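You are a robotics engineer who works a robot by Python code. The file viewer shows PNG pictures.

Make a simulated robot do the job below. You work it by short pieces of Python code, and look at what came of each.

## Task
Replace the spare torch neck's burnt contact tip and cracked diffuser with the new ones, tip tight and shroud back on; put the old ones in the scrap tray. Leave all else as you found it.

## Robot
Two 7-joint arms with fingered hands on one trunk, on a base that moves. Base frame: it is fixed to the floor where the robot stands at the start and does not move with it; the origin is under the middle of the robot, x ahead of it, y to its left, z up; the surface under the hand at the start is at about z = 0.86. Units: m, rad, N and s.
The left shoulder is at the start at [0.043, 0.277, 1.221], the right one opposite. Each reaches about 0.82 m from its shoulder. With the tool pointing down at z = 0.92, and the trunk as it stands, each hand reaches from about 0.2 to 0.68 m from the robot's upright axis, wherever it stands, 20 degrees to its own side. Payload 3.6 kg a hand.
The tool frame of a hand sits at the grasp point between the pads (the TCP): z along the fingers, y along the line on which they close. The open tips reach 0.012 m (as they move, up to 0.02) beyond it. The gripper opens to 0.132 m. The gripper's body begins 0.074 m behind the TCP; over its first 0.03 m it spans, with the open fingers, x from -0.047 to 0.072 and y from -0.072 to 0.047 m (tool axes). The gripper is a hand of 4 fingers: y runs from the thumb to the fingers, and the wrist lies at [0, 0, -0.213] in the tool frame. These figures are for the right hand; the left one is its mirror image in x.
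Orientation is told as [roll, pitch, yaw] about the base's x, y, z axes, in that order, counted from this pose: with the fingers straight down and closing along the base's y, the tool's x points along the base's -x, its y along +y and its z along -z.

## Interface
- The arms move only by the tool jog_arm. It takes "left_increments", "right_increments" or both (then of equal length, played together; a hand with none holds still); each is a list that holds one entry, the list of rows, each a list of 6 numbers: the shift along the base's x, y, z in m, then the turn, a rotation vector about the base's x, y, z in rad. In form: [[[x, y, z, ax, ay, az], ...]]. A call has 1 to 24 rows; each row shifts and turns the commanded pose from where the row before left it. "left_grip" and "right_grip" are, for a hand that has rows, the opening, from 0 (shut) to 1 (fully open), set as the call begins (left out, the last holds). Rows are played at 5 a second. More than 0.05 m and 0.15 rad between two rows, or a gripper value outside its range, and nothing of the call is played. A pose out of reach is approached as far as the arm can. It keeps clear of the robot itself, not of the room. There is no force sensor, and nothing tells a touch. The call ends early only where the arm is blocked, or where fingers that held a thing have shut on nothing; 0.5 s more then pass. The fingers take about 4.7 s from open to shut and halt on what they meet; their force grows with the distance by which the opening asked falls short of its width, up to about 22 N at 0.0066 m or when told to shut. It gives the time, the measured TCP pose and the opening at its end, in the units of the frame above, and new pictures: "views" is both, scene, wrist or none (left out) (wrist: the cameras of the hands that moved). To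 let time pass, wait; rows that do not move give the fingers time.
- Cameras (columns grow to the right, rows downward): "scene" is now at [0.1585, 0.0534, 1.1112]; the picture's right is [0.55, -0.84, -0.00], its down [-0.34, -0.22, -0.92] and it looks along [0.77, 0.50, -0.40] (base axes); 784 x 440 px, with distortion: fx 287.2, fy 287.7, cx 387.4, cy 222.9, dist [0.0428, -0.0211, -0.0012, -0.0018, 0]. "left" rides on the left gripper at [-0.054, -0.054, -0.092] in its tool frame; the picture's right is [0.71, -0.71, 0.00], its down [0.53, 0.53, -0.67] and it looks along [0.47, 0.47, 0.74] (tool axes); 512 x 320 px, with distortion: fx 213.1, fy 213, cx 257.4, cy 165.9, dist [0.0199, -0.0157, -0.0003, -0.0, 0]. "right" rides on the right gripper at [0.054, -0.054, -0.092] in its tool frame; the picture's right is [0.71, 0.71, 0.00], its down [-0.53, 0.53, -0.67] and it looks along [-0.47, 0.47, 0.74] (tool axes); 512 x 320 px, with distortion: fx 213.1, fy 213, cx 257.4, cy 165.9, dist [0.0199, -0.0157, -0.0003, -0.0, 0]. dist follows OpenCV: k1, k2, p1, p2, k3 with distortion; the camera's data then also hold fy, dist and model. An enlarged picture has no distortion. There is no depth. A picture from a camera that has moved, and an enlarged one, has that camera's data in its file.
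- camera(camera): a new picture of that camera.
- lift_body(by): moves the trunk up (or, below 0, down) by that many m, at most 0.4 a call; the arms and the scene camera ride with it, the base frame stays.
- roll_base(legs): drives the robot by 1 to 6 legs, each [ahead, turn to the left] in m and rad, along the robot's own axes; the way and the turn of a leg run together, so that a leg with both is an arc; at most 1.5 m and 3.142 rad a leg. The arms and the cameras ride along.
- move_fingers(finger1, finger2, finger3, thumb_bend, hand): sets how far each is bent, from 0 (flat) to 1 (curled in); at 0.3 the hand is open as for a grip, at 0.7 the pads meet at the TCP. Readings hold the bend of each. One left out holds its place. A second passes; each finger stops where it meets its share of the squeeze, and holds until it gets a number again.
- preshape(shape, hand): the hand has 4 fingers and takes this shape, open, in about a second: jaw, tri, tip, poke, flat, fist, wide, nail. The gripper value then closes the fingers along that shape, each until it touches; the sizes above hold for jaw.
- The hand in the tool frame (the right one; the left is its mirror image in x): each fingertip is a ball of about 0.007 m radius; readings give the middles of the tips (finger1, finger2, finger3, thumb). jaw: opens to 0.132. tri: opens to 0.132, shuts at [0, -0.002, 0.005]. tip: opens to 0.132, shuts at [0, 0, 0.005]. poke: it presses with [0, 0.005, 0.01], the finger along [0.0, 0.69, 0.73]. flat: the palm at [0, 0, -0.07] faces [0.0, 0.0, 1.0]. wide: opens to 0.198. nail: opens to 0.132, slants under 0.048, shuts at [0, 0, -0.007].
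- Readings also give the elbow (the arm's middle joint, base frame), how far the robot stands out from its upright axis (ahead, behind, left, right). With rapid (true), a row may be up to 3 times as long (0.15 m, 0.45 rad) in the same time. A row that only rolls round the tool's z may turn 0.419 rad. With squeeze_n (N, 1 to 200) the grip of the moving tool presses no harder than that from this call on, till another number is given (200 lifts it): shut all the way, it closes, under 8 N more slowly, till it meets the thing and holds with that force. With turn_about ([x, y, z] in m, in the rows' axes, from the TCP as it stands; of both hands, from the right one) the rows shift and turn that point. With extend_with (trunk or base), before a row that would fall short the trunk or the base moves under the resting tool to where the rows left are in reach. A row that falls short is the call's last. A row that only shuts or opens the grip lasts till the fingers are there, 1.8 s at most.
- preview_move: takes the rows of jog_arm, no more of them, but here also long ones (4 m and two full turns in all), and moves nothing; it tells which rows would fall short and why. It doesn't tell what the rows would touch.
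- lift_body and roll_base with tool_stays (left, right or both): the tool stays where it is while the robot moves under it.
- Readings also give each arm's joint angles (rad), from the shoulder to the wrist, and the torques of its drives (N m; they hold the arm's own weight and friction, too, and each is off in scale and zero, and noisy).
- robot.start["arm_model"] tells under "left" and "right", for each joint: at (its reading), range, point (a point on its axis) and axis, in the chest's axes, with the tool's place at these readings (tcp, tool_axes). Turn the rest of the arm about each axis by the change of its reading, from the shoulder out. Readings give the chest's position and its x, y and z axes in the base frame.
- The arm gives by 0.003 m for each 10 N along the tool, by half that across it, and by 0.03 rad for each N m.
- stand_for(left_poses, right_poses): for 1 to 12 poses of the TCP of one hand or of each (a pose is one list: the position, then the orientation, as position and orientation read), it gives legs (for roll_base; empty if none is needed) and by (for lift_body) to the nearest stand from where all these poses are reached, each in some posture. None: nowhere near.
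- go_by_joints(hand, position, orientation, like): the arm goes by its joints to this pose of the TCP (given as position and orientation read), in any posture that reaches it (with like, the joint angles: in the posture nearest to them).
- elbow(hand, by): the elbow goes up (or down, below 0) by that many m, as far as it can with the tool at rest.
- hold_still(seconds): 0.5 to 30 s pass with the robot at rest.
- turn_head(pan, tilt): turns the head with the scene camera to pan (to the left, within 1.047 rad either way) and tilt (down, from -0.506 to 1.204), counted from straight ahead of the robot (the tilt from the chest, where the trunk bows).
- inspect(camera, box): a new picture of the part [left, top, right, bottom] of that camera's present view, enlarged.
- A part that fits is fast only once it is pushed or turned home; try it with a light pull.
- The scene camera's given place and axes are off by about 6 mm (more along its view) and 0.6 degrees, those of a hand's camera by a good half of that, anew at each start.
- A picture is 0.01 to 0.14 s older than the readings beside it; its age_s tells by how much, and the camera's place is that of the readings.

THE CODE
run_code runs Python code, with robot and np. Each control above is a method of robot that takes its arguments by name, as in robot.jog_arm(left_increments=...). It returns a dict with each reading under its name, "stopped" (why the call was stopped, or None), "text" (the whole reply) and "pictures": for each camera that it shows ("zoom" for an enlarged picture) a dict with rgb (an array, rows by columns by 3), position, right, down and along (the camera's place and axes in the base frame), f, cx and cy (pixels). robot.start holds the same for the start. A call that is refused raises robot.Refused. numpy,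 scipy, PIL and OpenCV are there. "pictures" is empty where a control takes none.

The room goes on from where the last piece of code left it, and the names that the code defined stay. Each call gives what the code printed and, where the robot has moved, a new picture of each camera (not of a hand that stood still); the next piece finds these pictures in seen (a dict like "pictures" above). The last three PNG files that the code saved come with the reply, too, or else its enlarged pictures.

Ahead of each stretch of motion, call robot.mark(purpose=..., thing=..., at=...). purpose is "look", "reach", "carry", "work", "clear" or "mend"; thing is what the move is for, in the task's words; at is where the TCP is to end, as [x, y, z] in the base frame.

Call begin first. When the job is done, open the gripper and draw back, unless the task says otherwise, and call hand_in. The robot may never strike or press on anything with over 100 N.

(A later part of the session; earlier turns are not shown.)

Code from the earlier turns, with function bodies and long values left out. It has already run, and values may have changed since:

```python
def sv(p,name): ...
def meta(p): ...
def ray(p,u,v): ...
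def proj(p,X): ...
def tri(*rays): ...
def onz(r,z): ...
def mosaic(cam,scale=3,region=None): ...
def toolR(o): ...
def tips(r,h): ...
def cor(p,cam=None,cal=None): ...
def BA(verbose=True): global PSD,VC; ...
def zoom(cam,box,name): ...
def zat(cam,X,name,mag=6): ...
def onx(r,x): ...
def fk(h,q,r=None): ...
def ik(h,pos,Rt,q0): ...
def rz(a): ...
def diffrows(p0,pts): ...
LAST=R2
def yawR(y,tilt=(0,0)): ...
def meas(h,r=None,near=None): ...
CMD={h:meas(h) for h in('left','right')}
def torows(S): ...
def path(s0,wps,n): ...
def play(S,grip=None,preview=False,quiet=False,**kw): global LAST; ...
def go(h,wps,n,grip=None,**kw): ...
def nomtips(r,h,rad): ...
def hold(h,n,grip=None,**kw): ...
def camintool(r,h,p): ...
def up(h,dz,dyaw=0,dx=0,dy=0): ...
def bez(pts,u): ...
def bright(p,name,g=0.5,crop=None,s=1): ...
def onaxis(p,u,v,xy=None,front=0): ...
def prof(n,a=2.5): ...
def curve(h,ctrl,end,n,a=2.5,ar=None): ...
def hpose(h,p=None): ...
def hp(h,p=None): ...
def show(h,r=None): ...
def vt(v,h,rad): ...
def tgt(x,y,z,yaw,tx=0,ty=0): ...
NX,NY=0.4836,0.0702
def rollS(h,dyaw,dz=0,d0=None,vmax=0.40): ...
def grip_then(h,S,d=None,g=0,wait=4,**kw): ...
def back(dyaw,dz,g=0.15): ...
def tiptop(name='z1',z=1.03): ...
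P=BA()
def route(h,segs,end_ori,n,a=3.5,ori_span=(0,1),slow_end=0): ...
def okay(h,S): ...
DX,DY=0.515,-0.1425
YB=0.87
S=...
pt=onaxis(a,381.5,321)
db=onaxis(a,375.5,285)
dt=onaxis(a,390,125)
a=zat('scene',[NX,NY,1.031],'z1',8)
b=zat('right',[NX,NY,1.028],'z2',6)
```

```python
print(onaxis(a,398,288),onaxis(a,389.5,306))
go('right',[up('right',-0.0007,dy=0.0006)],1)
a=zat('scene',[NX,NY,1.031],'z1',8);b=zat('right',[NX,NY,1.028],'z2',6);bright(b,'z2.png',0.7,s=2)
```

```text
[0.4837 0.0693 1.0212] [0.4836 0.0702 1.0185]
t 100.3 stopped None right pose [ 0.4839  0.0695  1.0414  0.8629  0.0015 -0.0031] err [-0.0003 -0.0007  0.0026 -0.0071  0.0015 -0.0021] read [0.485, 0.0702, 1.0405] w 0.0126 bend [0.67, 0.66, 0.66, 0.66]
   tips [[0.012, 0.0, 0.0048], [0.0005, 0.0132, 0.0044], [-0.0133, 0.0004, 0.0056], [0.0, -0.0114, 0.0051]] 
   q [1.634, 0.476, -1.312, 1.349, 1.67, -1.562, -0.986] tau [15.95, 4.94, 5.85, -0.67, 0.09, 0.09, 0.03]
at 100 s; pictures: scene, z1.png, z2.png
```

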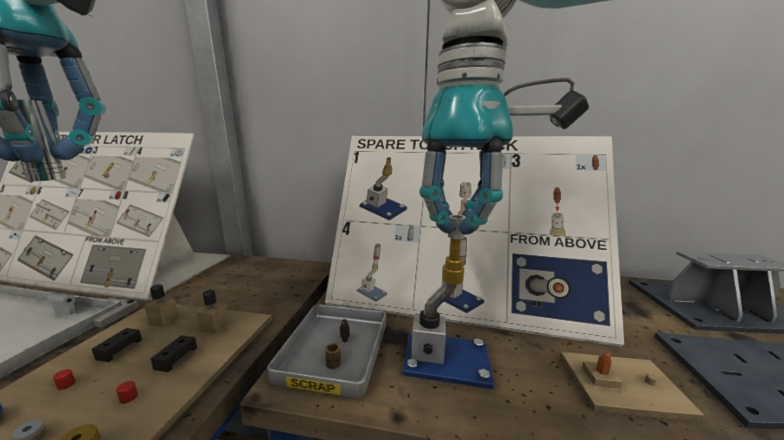

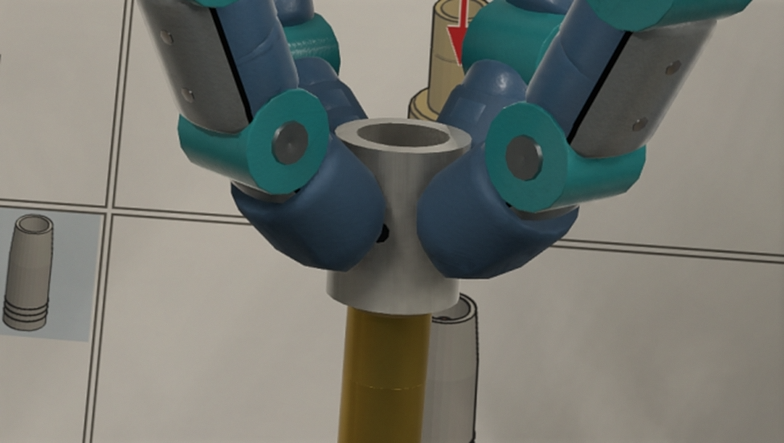

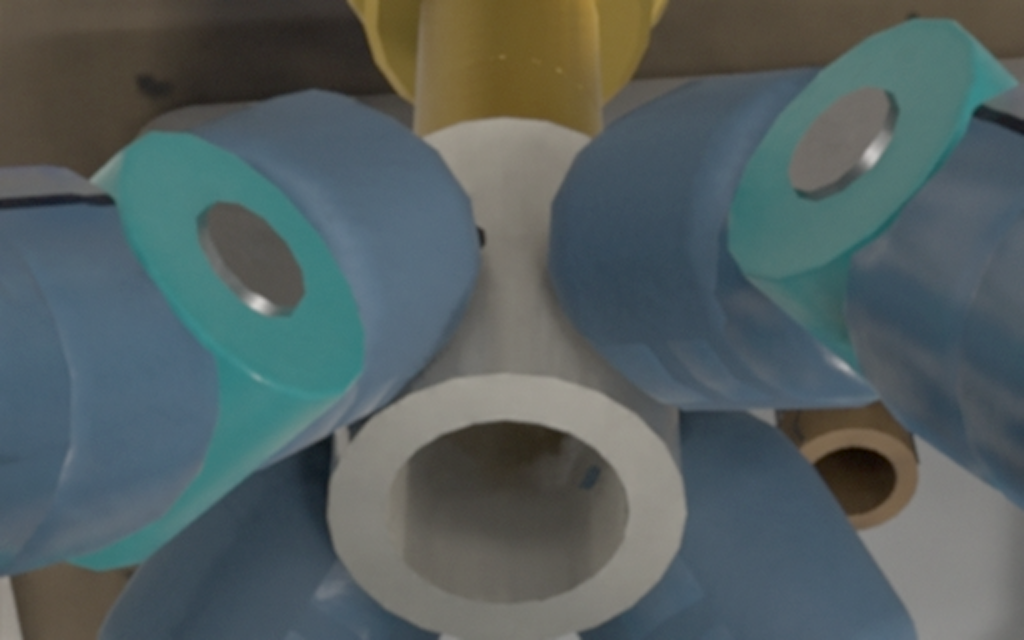

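```python
print('top',onaxis(a,403,135))
robot.mark(purpose='work',thing='new diffuser',at=[NX,NY,1.015])
go('right',[up('right',-0.009,dy=0.0001)],5)
a=zat('scene',[NX,NY,1.02],'z1',8);b=zat('right',[NX,NY,1.02],'z2',4)
```

```text
top [0.4836 0.0702 1.0424]
t 101.8 stopped None right pose [ 0.4831  0.0699  1.0369  0.8623  0.0017 -0.0053] err [-0.0011 -0.0004  0.0071 -0.0077  0.0017 -0.0043] read [0.4824, 0.0716, 1.0373] w 0.0135 bend [0.67, 0.67, 0.67, 0.66]
   tips [[0.012, 0.0, 0.0048], [0.0, 0.0114, 0.0045], [-0.0119, -0.0002, 0.0047], [0.0008, -0.0121, 0.0043]] 
   q [1.63, 0.478, -1.325, 1.361, 1.667, -1.546, -0.979] tau [13.06, 3.85, 3.36, -0.2, 0.13, 0.35, 0.04]
at 102 s; pictures: scene, right, z1.png, z2.png
```

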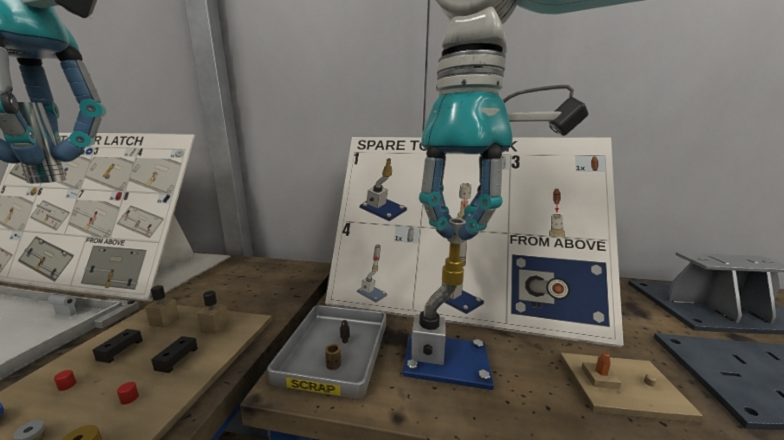

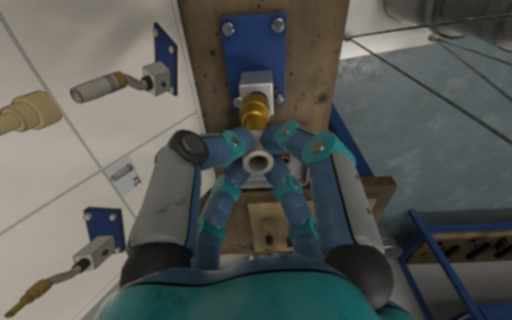

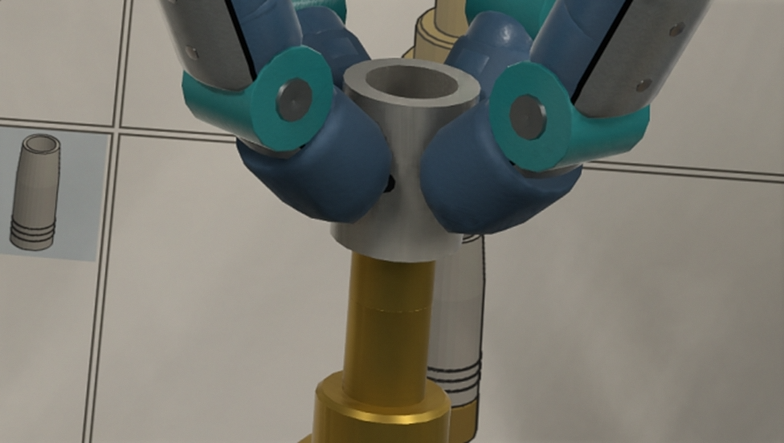

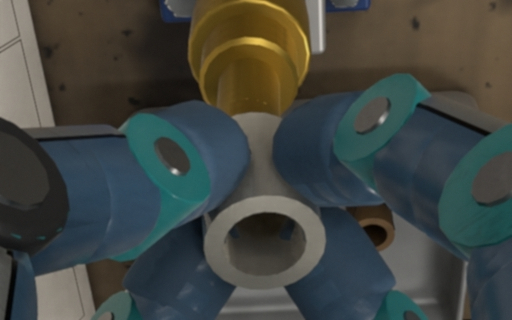

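```python
print('top',tri(ray(a,412,81.5),ray(b,265,241)),'bottom',onaxis(a,397.5,236),'post',onaxis(a,393,262),onaxis(b,250,95))
a=zat('scene',[NX,NY,1.028],'z1',10);bright(a,'z1.png',0.8,s=2);b=zat('right',[NX,NY,1.025],'z2',5);bright(b,'z2.png',0.7,s=2)
print(proj(a,[NX,NY,1.0186]))
```

```text
top (array([0.4822, 0.0697, 1.0399]), [0.0003932274336730397, 0.0003932274336731984]) bottom [0.4836 0.0698 1.0175] post [0.4836 0.0701 1.0137] [0.4848 0.0703 1.0002]
[385.4458 305.1317]
at 102 s; pictures: z1.png, z2.png
```

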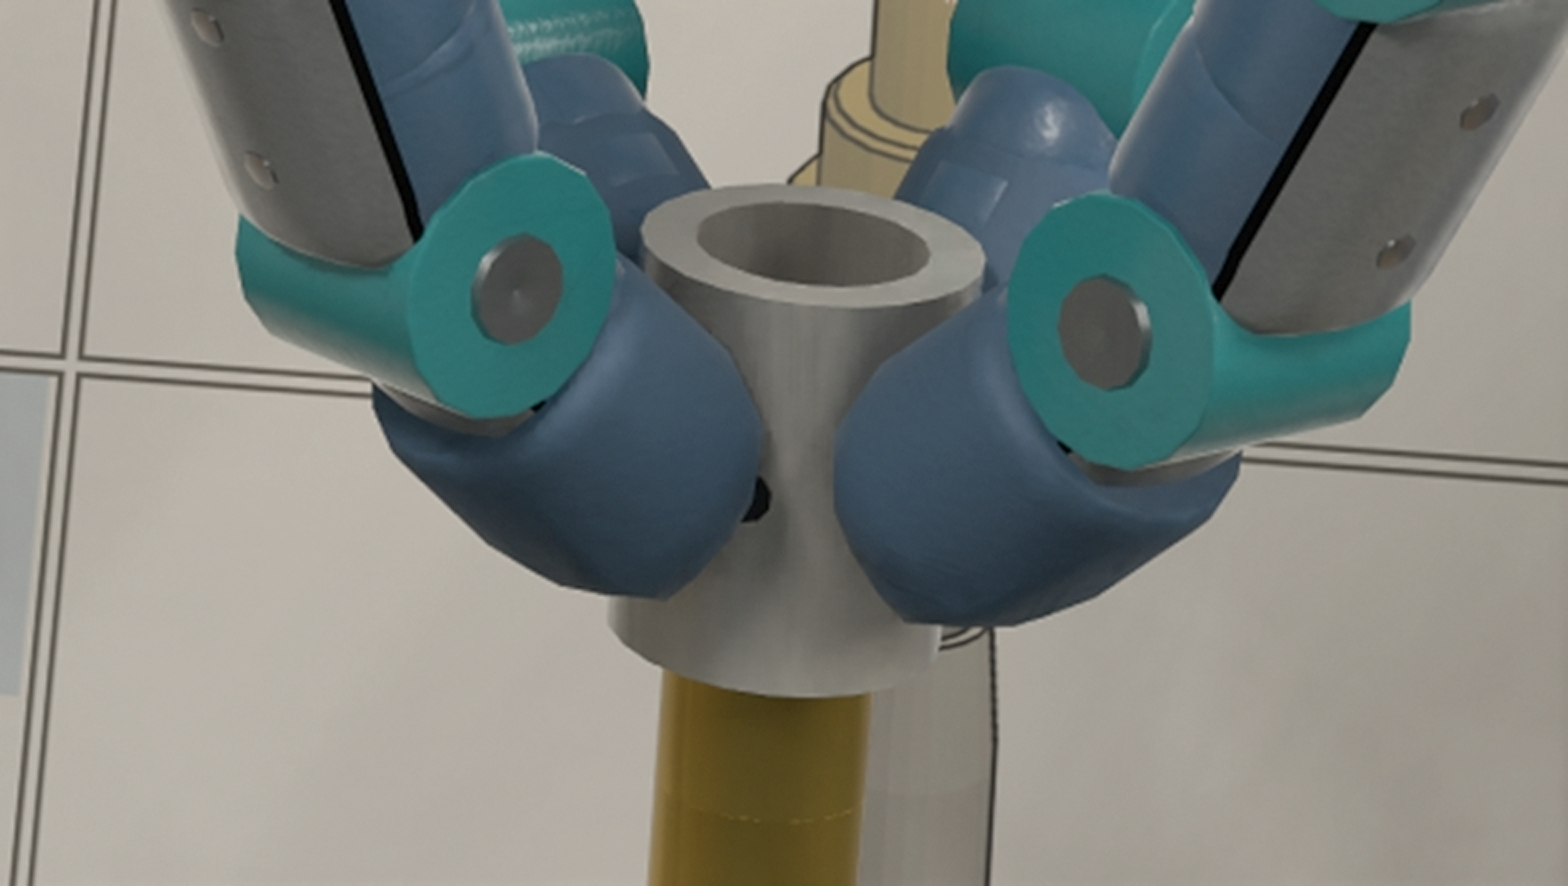

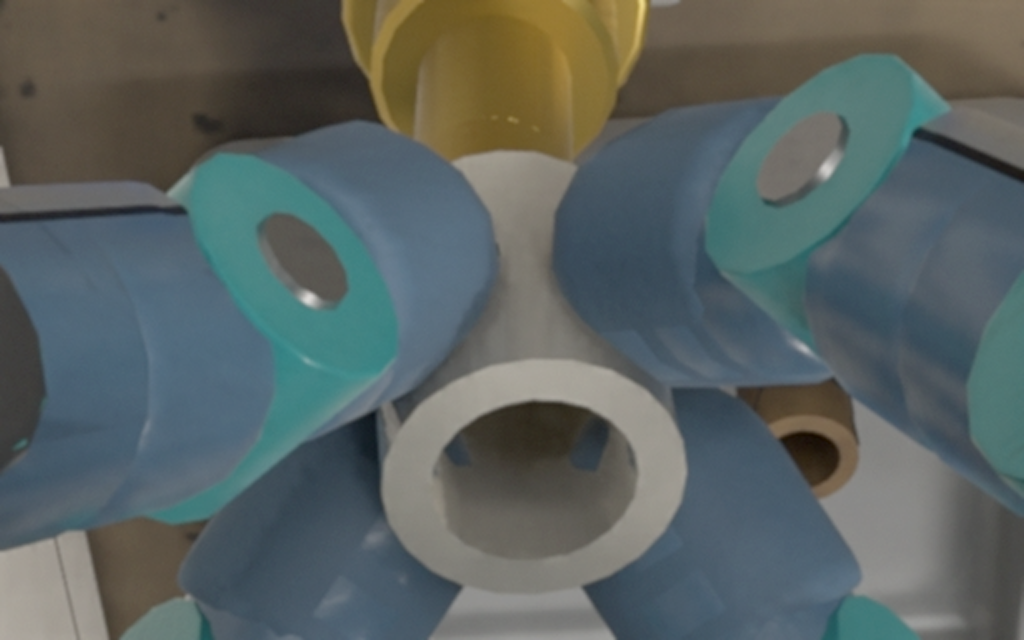

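```python
robot.mark(purpose='mend',thing='new diffuser',at=[NX+0.001,NY,1.037])
c0=CMD['right']
S=np.array([c0,c0+[0.0003,0,0.0022,0,0,0.002],c0+[0.0009,0.0001,0.003,0,0,0.004],c0+[0.0014,0.0002,0.003,0,0,0.006]])
play({'right':S})
a=zat('scene',[NX,NY,1.02],'z1',8);b=zat('right',[NX,NY,1.025],'z2',5);bright(b,'z2.png',0.7,s=2)
```

```text
t 102.9 stopped None right pose [ 0.4838  0.0699  1.0346  0.8637 -0.001   0.0047] err [-0.0018 -0.0006  0.0018 -0.0063 -0.001  -0.0003] read [0.4834, 0.0709, 1.0343] w 0.013 bend [0.67, 0.66, 0.66, 0.66]
   tips [[0.012, 0.0, 0.0048], [0.0005, 0.0126, 0.0054], [-0.0134, 0.0001, 0.005], [0.0001, -0.0128, 0.0054]] 
   q [1.625, 0.475, -1.325, 1.344, 1.672, -1.55, -0.993] tau [16.36, 5.15, 5.63, -0.9, -0.07, 0.01, 0.03]
at 103 s; pictures: scene, z1.png, z2.png
```

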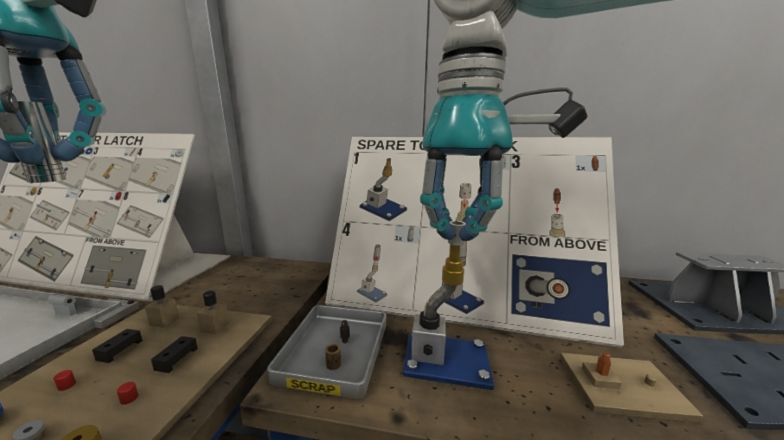

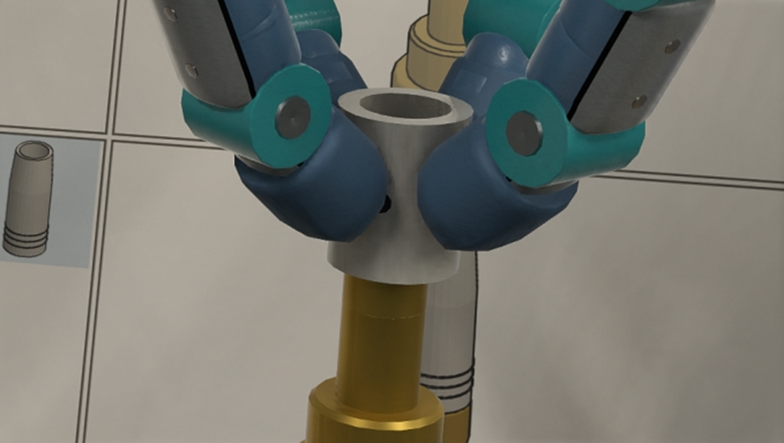

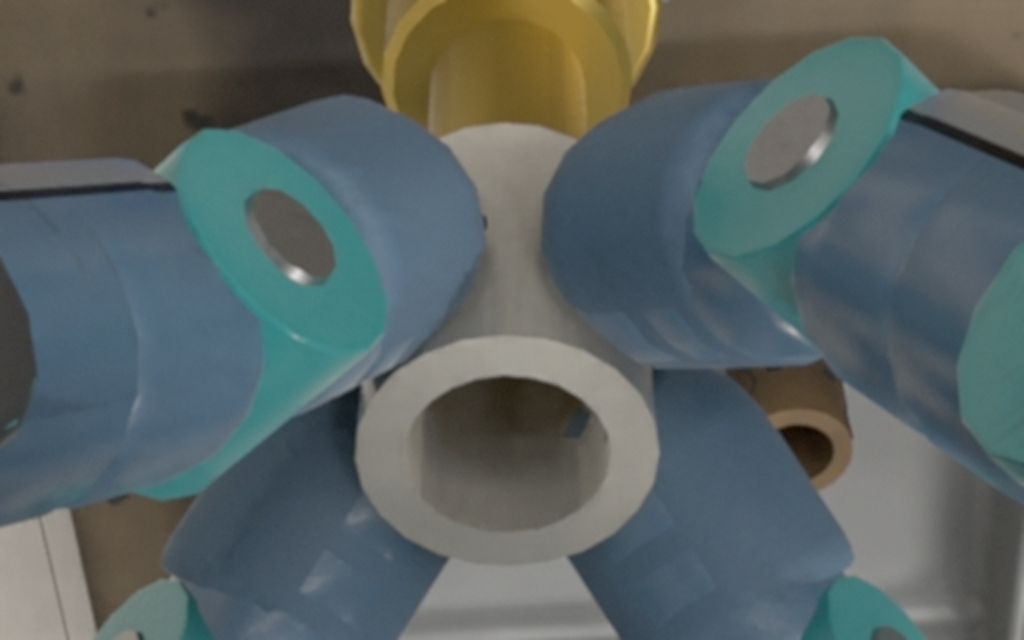

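```python
t=onaxis(a,406,106);print('top',t)
robot.mark(purpose='work',thing='new diffuser',at=[NX,NY,1.015])
go('right',[up('right',-(t[2]-1.0168)-0.0008,dy=0.0005,dx=-0.0002)],7)
a=zat('scene',[NX,NY,1.01],'z1',8);b=zat('right',[NX,NY,1.01],'z2',4)
print(proj(a,[NX,NY,1.0168]))
```

```text
top [0.4837 0.0693 1.0368]
t 104.8 stopped None right pose [ 0.4839  0.0702  1.0158  0.8654 -0.0014  0.0055] err [-0.0015 -0.0008  0.0038 -0.0046 -0.0014  0.0005] read [0.4843, 0.072, 1.0155] w 0.013 bend [0.67, 0.66, 0.66, 0.66]
   tips [[0.012, 0.0, 0.0048], [0.0005, 0.0126, 0.0054], [-0.0134, 0.0001, 0.005], [0.0001, -0.0128, 0.0054]] 
   q [1.595, 0.461, -1.34, 1.344, 1.646, -1.524, -0.991] tau [16.62, 5.36, 5.67, -0.21, 0.13, 0.05, 0.01]
[395.7971 174.7954]
at 105 s; pictures: scene, right, z1.png, z2.png
```

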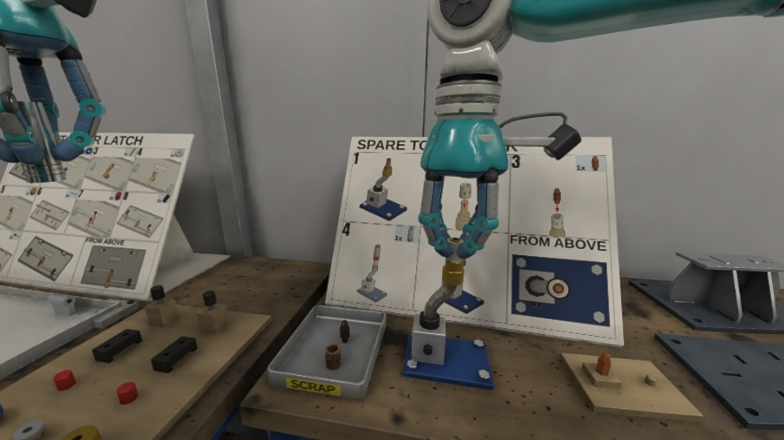

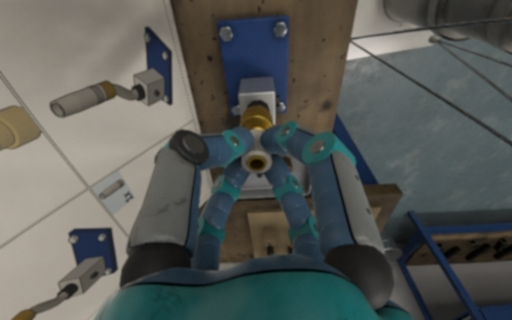

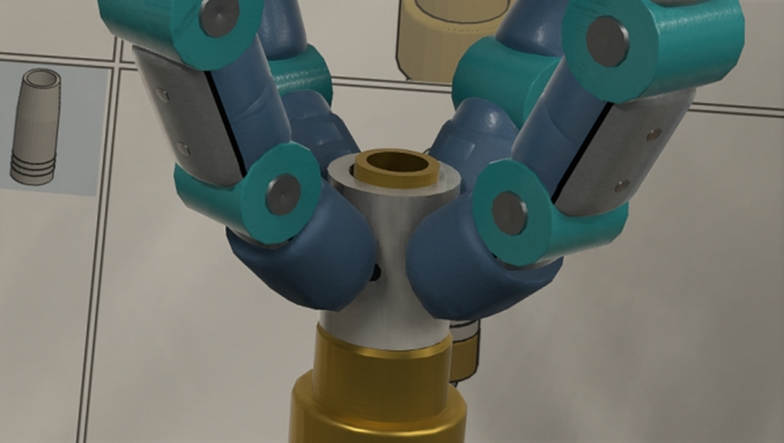

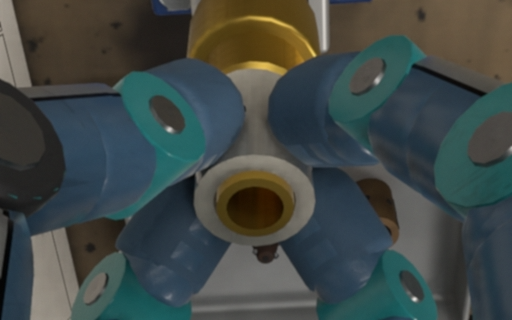

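```python
go('right',[up('right',-0.002)],2)
robot.mark(purpose='clear',thing='new diffuser',at=[NX,NY,1.04])
hold('right',1,grip=0.21,quiet=True)
TX,TY=0.5050,-0.0932
c0=CMD['right']
S=route('right',[[[c0[0],c0[1],1.03]],[[c0[0],c0[1],1.075],[0.495,-0.03,1.08],[TX,TY,1.04],[TX,TY,0.925]],[[TX,TY,0.8898]]],[0.986,0.001,-0.001],18,slow_end=7,ori_span=(0.2,0.7))
if okay('right',S):
    robot.mark(purpose='reach',thing='new contact tip',at=[TX,TY,0.892])
    play({'right':S})
    t=zat('scene',[NX,NY,1.005],'z3',8)
    a=zat('scene',[TX,TY,0.89],'z1',7);b=zat('right',[TX,TY,0.888],'z2',4)
    print(proj(a,P['tip']),proj(b,P['tip']))
```

```text
t 105.7 stopped None right pose [ 0.4839  0.0696  1.016   0.8638 -0.0001  0.004 ] err [-0.0015 -0.0014  0.006  -0.0062 -0.0001 -0.001 ] read [0.4845, 0.0726, 1.0135] w 0.0125 bend [0.67, 0.67, 0.66, 0.66]
   tips [[0.012, 0.0, 0.0048], [-0.0001, 0.0112, 0.005], [-0.0134, 0.0001, 0.005], [0.0001, -0.0128, 0.0054]] 
   q [1.593, 0.461, -1.34, 1.344, 1.642, -1.522, -0.991] tau [14.62, 4.39, 4.67, 0.08, 0.12, 0.09, 0.02]
every row is in reach | max step 0.0248 0.016
t 111.3 stopped None right pose [ 0.505  -0.0952  0.8911  0.9828  0.0045  0.0035] err [ 0.     -0.002   0.0013 -0.0032  0.0035  0.0045] read [0.5046, -0.0942, 0.8908] w 0.0286 bend [0.62, 0.62, 0.61, 0.61]
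   tips [[0.0205, -0.0006, 0.0053], [-0.0003, 0.0197, 0.0051], [-0.0205, -0.0001, 0.0055], [0.0008, -0.0203, 0.0049]] 
   q [1.276, 0.855, -1.415, 1.674, 1.454, -1.316, -1.22] tau [15.06, 5.35, 5.96, 0.74, 0.13, 0.02, 0.04]
[415.2134 157.8635] [260.3207 221.844 ]
at 111 s; pictures: scene, right, z3.png, z1.png, z2.png
```

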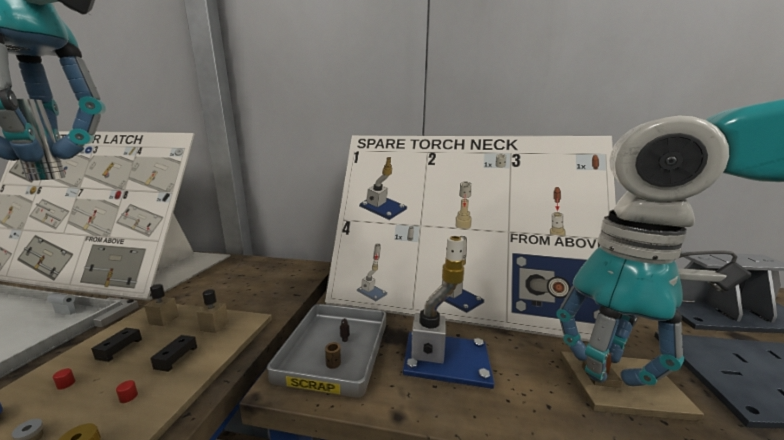

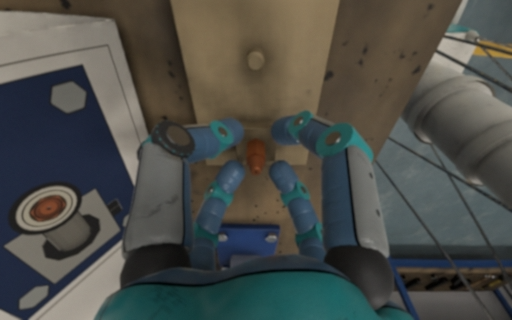

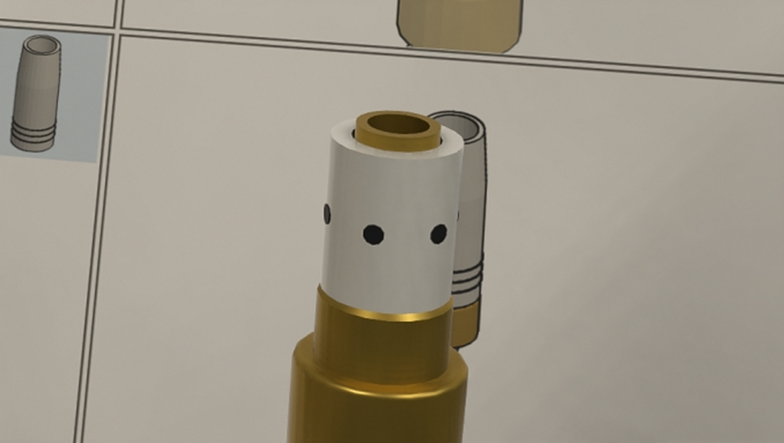

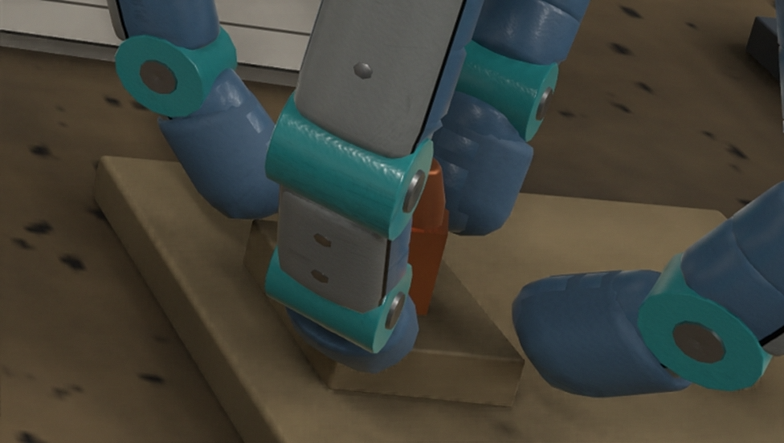

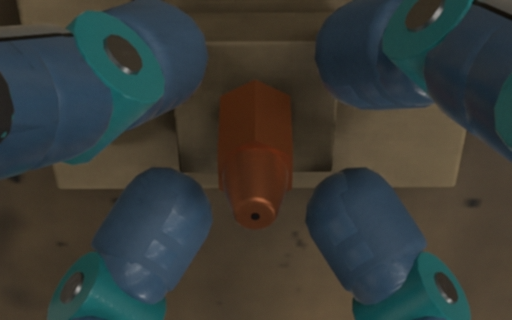

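```python
print(onz(ray(b,255.5,216),0.9023))
c0=CMD['right'];c1=c0+[0.0004,0.0003,0.0004,0,-0.002,-0.001]
play({'right':np.array([c0]+[c1]*6)},{'right':0},squeeze_n=12)
b=zat('right',[TX,TY,0.888],'z3',4)
robot.mark(purpose='carry',thing='new contact tip',at=[NX,NY,1.04])
S=route('right',[[[c1[0],c1[1],0.91]],[[c1[0],c1[1],1.0],[0.502,-0.07,1.075],[0.492,0.01,1.075]],[[0.487,0.05,1.075],[NX+0.0007,NY,1.07],[NX+0.0007,NY,1.0425]]],[YB,0,0],17,a=5,slow_end=6,ori_span=(0.25,0.75))
if LAST['right_grip_width']>0.002 and not LAST['stopped'] and okay('right',S):
    play({'right':S})
    a=zat('scene',[NX,NY,1.035],'z1',8);b=zat('right',[NX,NY,1.033],'z2',5);bright(b,'z2.png',0.7,s=2)
```

```text
[ 0.5054 -0.0949  0.9023]
t 113.0 stopped None right pose [ 0.5057 -0.0956  0.8936  0.984   0.0004 -0.0012] err [ 0.0003 -0.0027  0.0034 -0.002   0.0014  0.0008] read [0.5051, -0.0939, 0.8913] w 0.0085 bend [0.68, 0.69, 0.69, 0.67]
   tips [[0.0098, -0.0006, 0.0051], [0.0, 0.0102, 0.0053], [-0.0087, 0.0009, 0.0052], [0.001, -0.0104, 0.0044]] 
   q [1.278, 0.853, -1.417, 1.676, 1.449, -1.319, -1.215] tau [14.66, 4.75, 5.75, 0.31, 0.08, 0.04, 0.01]
every row is in reach | max step 0.027 0.016
t 116.9 stopped None right pose [ 0.4842  0.0689  1.046   0.8709 -0.0015  0.0023] err [-0.0001 -0.0013  0.0035  0.0009 -0.0015  0.0023] read [0.4834, 0.0707, 1.0457] w 0.0086 bend [0.68, 0.69, 0.69, 0.67]
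   tips [[0.0098, -0.0006, 0.0051], [0.0, 0.0102, 0.0053], [-0.0087, 0.0009, 0.0052], [0.001, -0.0104, 0.0044]] 
   q [1.651, 0.48, -1.323, 1.346, 1.693, -1.56, -0.998] tau [16.32, 5.65, 5.86, -0.1, 0.13, 0.11, -0.02]
at 117 s; pictures: scene, right, z3.png, z1.png, z2.png
```

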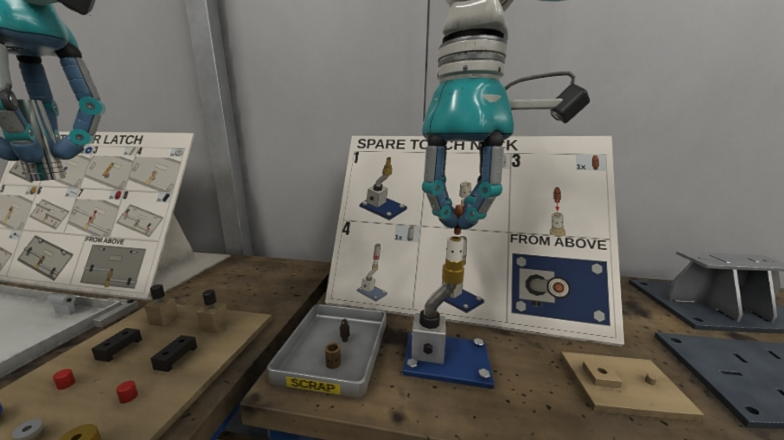

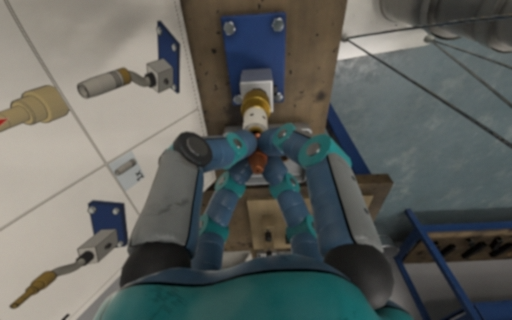

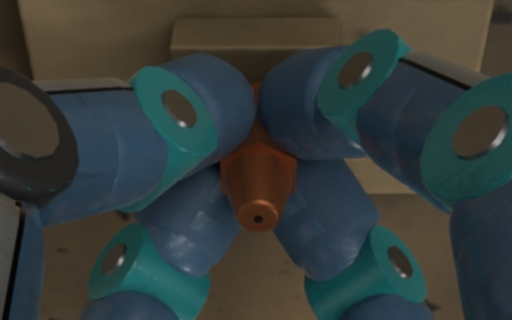

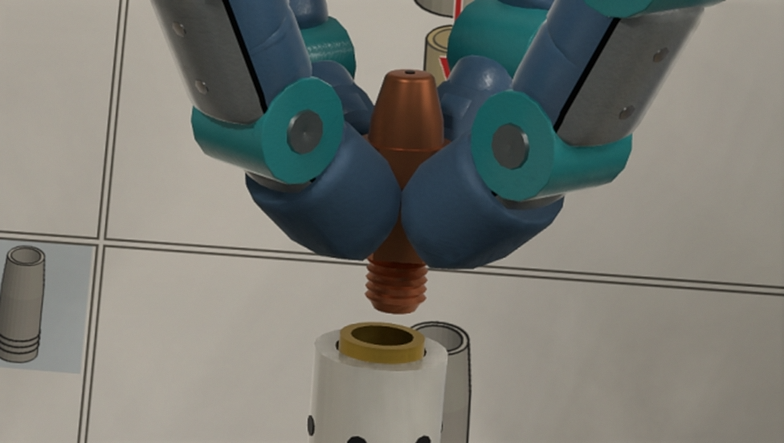

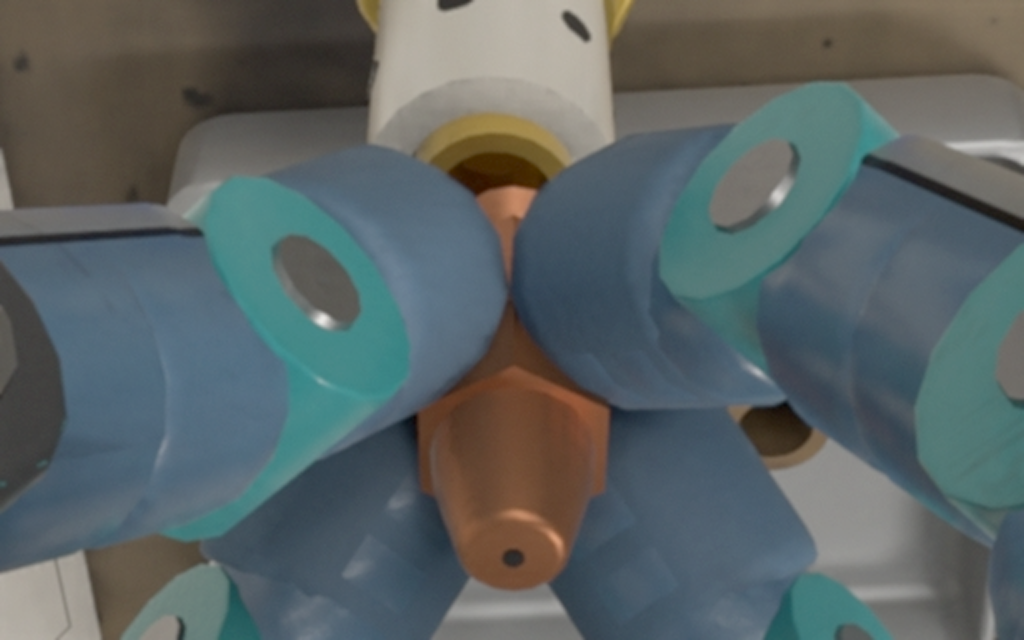

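```python
pt=onaxis(a,382,335);tb=onaxis(a,394,306);tt=onaxis(a,410,72.5)
print('post',pt,'bottom',tb,'top',tt)
PT=tri(ray(a,382,335),ray(b,494/2,205/2));TT=tri(ray(a,410,72.5),ray(b,513/2,558/2));TB=tri(ray(a,394,306),ray(b,511/2,236/2));print(PT,TT,TB,sep='\n')
```

```text
post [0.4836 0.0701 1.0187] bottom [0.4837 0.0688 1.0229] top [0.4837 0.0692 1.0549]
(array([0.4846, 0.0706, 1.0187]), [0.00047369201262643294, 0.00047369201262633195])
(array([0.4836, 0.0695, 1.0553]), [0.000482456717653882, 0.00048245671765394395])
(array([0.4835, 0.0694, 1.0234]), [0.0007505200970583141, 0.0007505200970584081])
at 117 s; pictures: none, as the robot has not moved
```

```python
go('right',[up('right',-0.0028,dx=0.0012,dy=0.0011)],2)
a=zat('scene',[NX,NY,1.033],'z1',9);b=zat('right',[NX,NY,1.031],'z2',5);bright(b,'z2.png',0.7,s=2)
print(proj(a,[NX,NY,1.0187]))
```

```text
t 117.8 stopped None right pose [ 0.4856  0.0708  1.0429  0.8709 -0.0028  0.0009] err [ 0.0001 -0.0005  0.0032  0.0009 -0.0028  0.0009] read [0.4858, 0.0715, 1.0423] w 0.0086 bend [0.68, 0.69, 0.69, 0.67]
   tips [[0.0098, -0.0006, 0.0051], [0.0, 0.0102, 0.0053], [-0.0087, 0.0009, 0.0052], [0.001, -0.0104, 0.0044]] 
   q [1.648, 0.473, -1.326, 1.332, 1.688, -1.557, -1.005] tau [16.36, 5.16, 5.44, -0.16, 0.07, 0.08, 0.09]
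[385.0025 340.163 ]
at 118 s; pictures: scene, right, z1.png, z2.png
```

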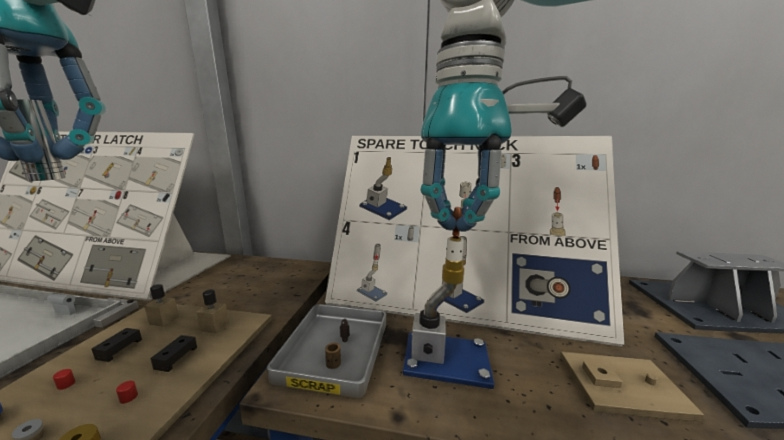

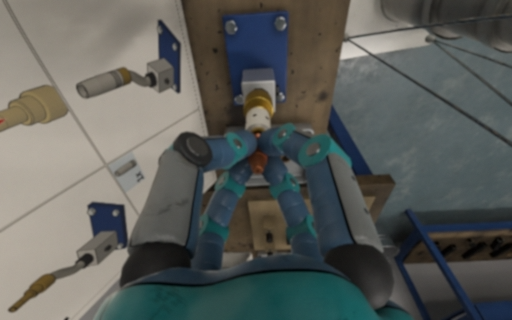

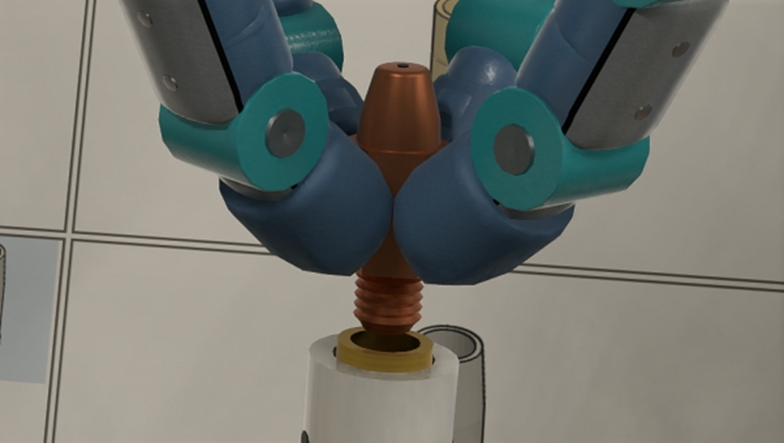

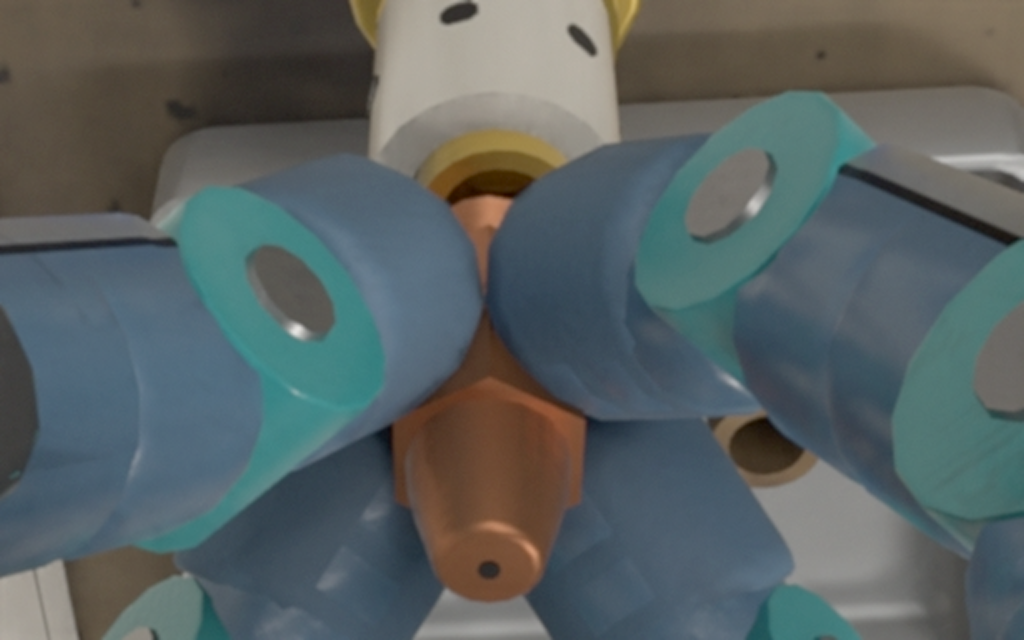

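```python
print('top',onaxis(a,403,65.5))
robot.mark(purpose='work',thing='new contact tip',at=[NX,NY,1.038])
go('right',[up('right',-0.005,dx=-0.0004)],4)
a=zat('scene',[NX,NY,1.031],'z1',9);b=zat('right',[NX,NY,1.028],'z2',5);bright(b,'z2.png',0.7,s=2)
print([(z,proj(a,[NX,NY,z])) for z in (1.047,1.048,1.049,1.05)])
```

```text
top [0.4836 0.0706 1.0524]
t 119.1 stopped None right pose [ 0.4864  0.0706  1.0376  0.8702 -0.0039  0.0005] err [ 0.0013 -0.0007  0.0029  0.0002 -0.0039  0.0005] read [0.4846, 0.0721, 1.0378] w 0.0086 bend [0.68, 0.69, 0.69, 0.67]
   tips [[0.0098, -0.0006, 0.0051], [0.0, 0.0102, 0.0053], [-0.0087, 0.0009, 0.0052], [0.001, -0.0104, 0.0044]] 
   q [1.639, 0.473, -1.328, 1.34, 1.681, -1.552, -1.0] tau [15.39, 4.84, 4.95, -0.19, 0.18, -0.13, 0.05]
[(1.047, array([403.9563,  92.722 ])), (1.048, array([404.6151,  84.3893])), (1.049, array([405.275 ,  76.0414])), (1.05, array([405.9362,  67.6781]))]
at 119 s; pictures: scene, right, z1.png, z2.png
```

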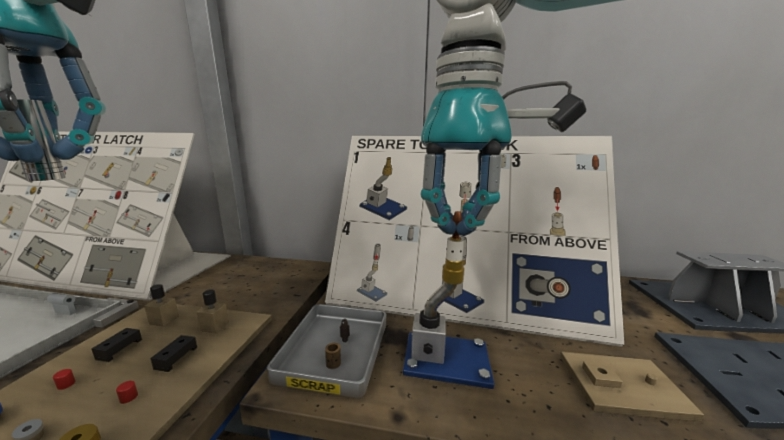

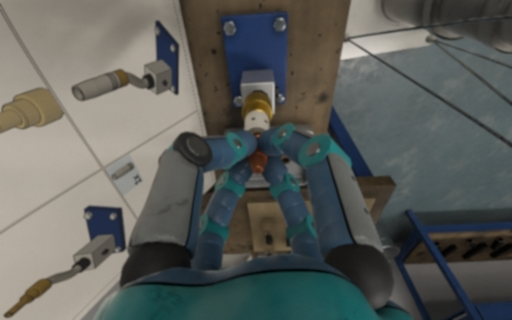

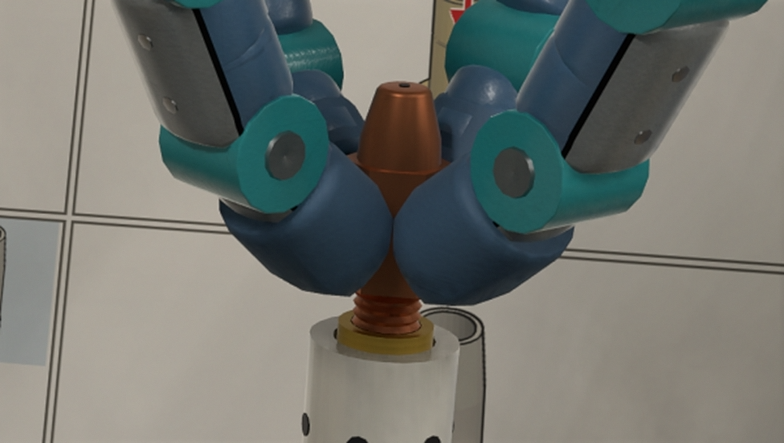

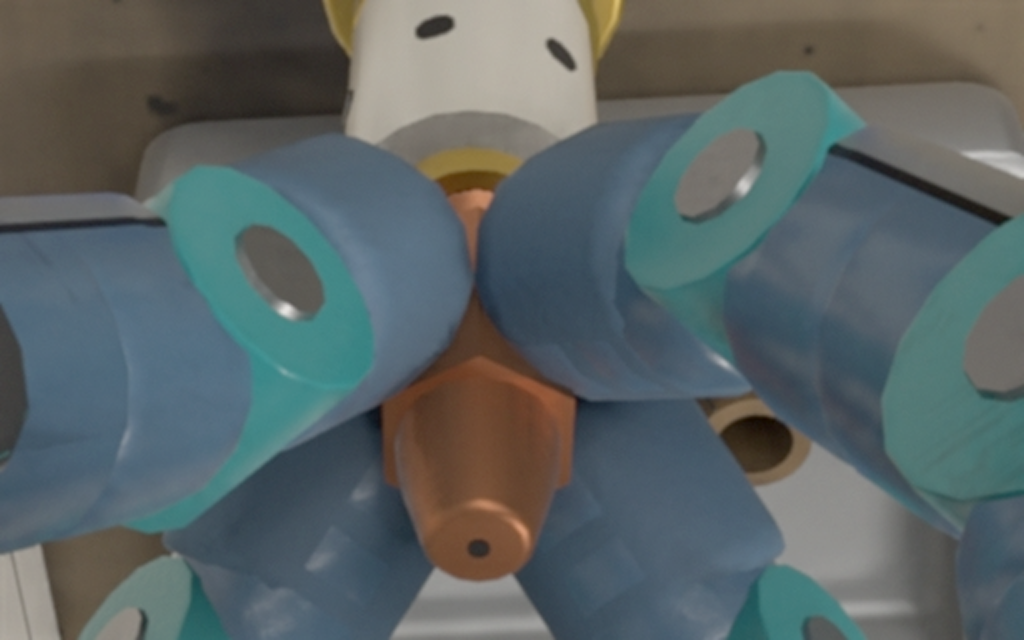

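```python
S=rollS('right',-3.927,-0.0008,d0=np.array([-0.0004,-0.0003,-0.0012,0,0,0]),vmax=0.33)
play({'right':S})
a=zat('scene',[NX,NY,1.031],'z1',9);b=zat('right',[NX,NY,1.028],'z2',5);bright(b,'z2.png',0.7,s=2)
```

```text
t 122.6 stopped None right pose [ 0.4852  0.0705  1.0376 -3.0589 -0.0001  0.0037] err [ 0.0005 -0.0005  0.0049 -0.0019 -0.0001  0.0037] read [0.4848, 0.0716, 1.0364] w 0.0087 bend [0.68, 0.69, 0.69, 0.67]
   tips [[0.0098, -0.0006, 0.0051], [0.0, 0.0102, 0.0053], [-0.0087, 0.0009, 0.0052], [0.001, -0.0104, 0.0044]] 
   q [1.761, 0.492, -1.525, 1.342, 1.845, -1.412, 2.902] tau [14.48, 6.18, 3.93, -1.28, -0.2, -0.04, 0.03]
at 123 s; pictures: scene, right, z1.png, z2.png
```

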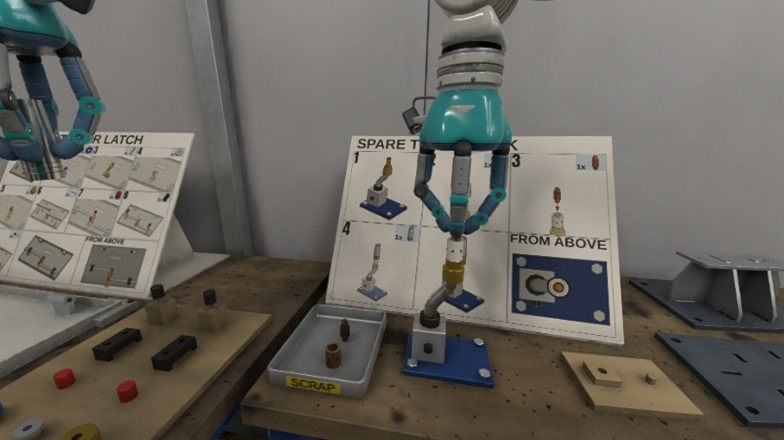

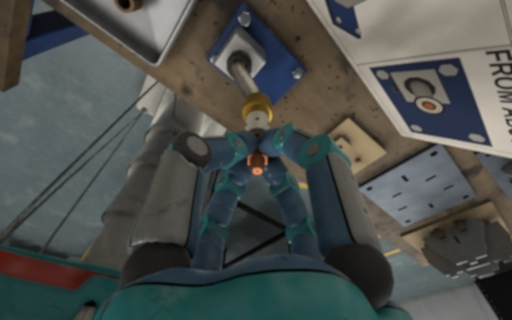

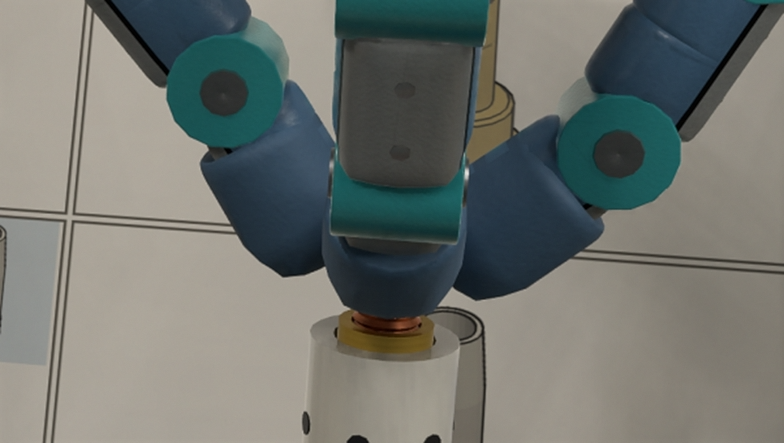

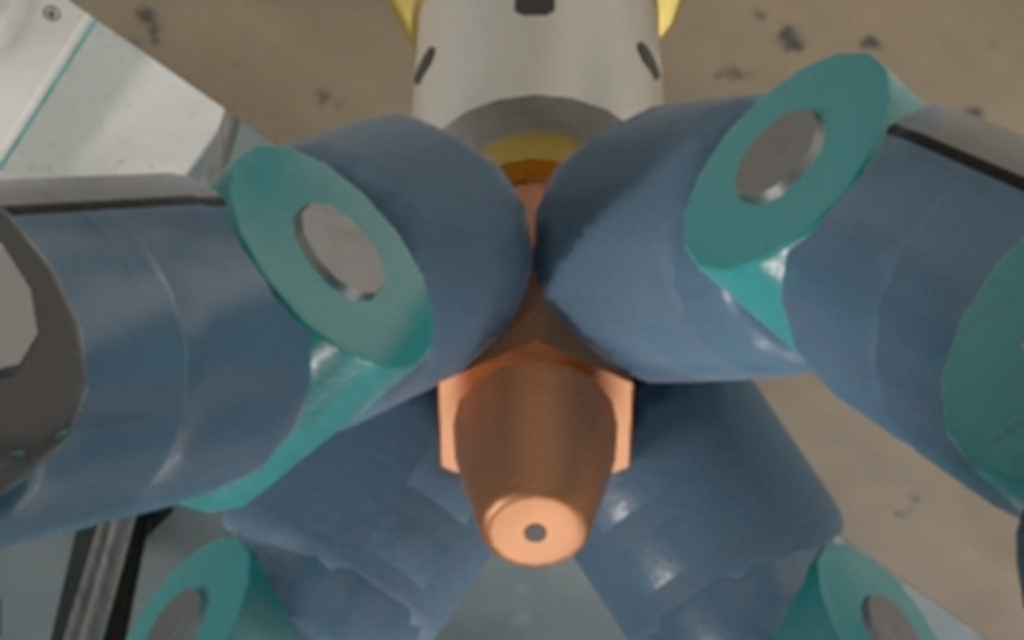

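```python
back(5.497,0.0,g=0.16);show('right')
a=tiptop(z=1.031);b=zat('right',[NX,NY,1.028],'z2',4)
print([(z,proj(a,[NX,NY,z])) for z in (1.0187,1.047,1.048)])
```

```text
t 127.1 stopped None right pose [ 0.4852  0.0699  1.0346  2.4367 -0.0005  0.0049] err [ 0.0005 -0.0011  0.0019 -0.0033 -0.0005  0.0049] read [0.4848, 0.0713, 1.033] w 0.0224 bend [0.64, 0.64, 0.63, 0.63]
   tips [[0.0164, -0.0003, 0.0048], [0.0, 0.0169, 0.0048], [-0.018, 0.0003, 0.0049], [0.001, -0.0172, 0.005]] 
   q [1.621, 0.469, -1.309, 1.34, 1.663, -1.564, -2.566] tau [16.45, 5.84, 5.79, -0.57, 0.15, 0.16, 0.05]
[(1.0187, array([384.6073, 326.7369])), (1.047, array([404.5675,  73.6466])), (1.048, array([405.2917,  64.4631]))]
at 127 s; pictures: scene, right, z1.png, z2.png
```

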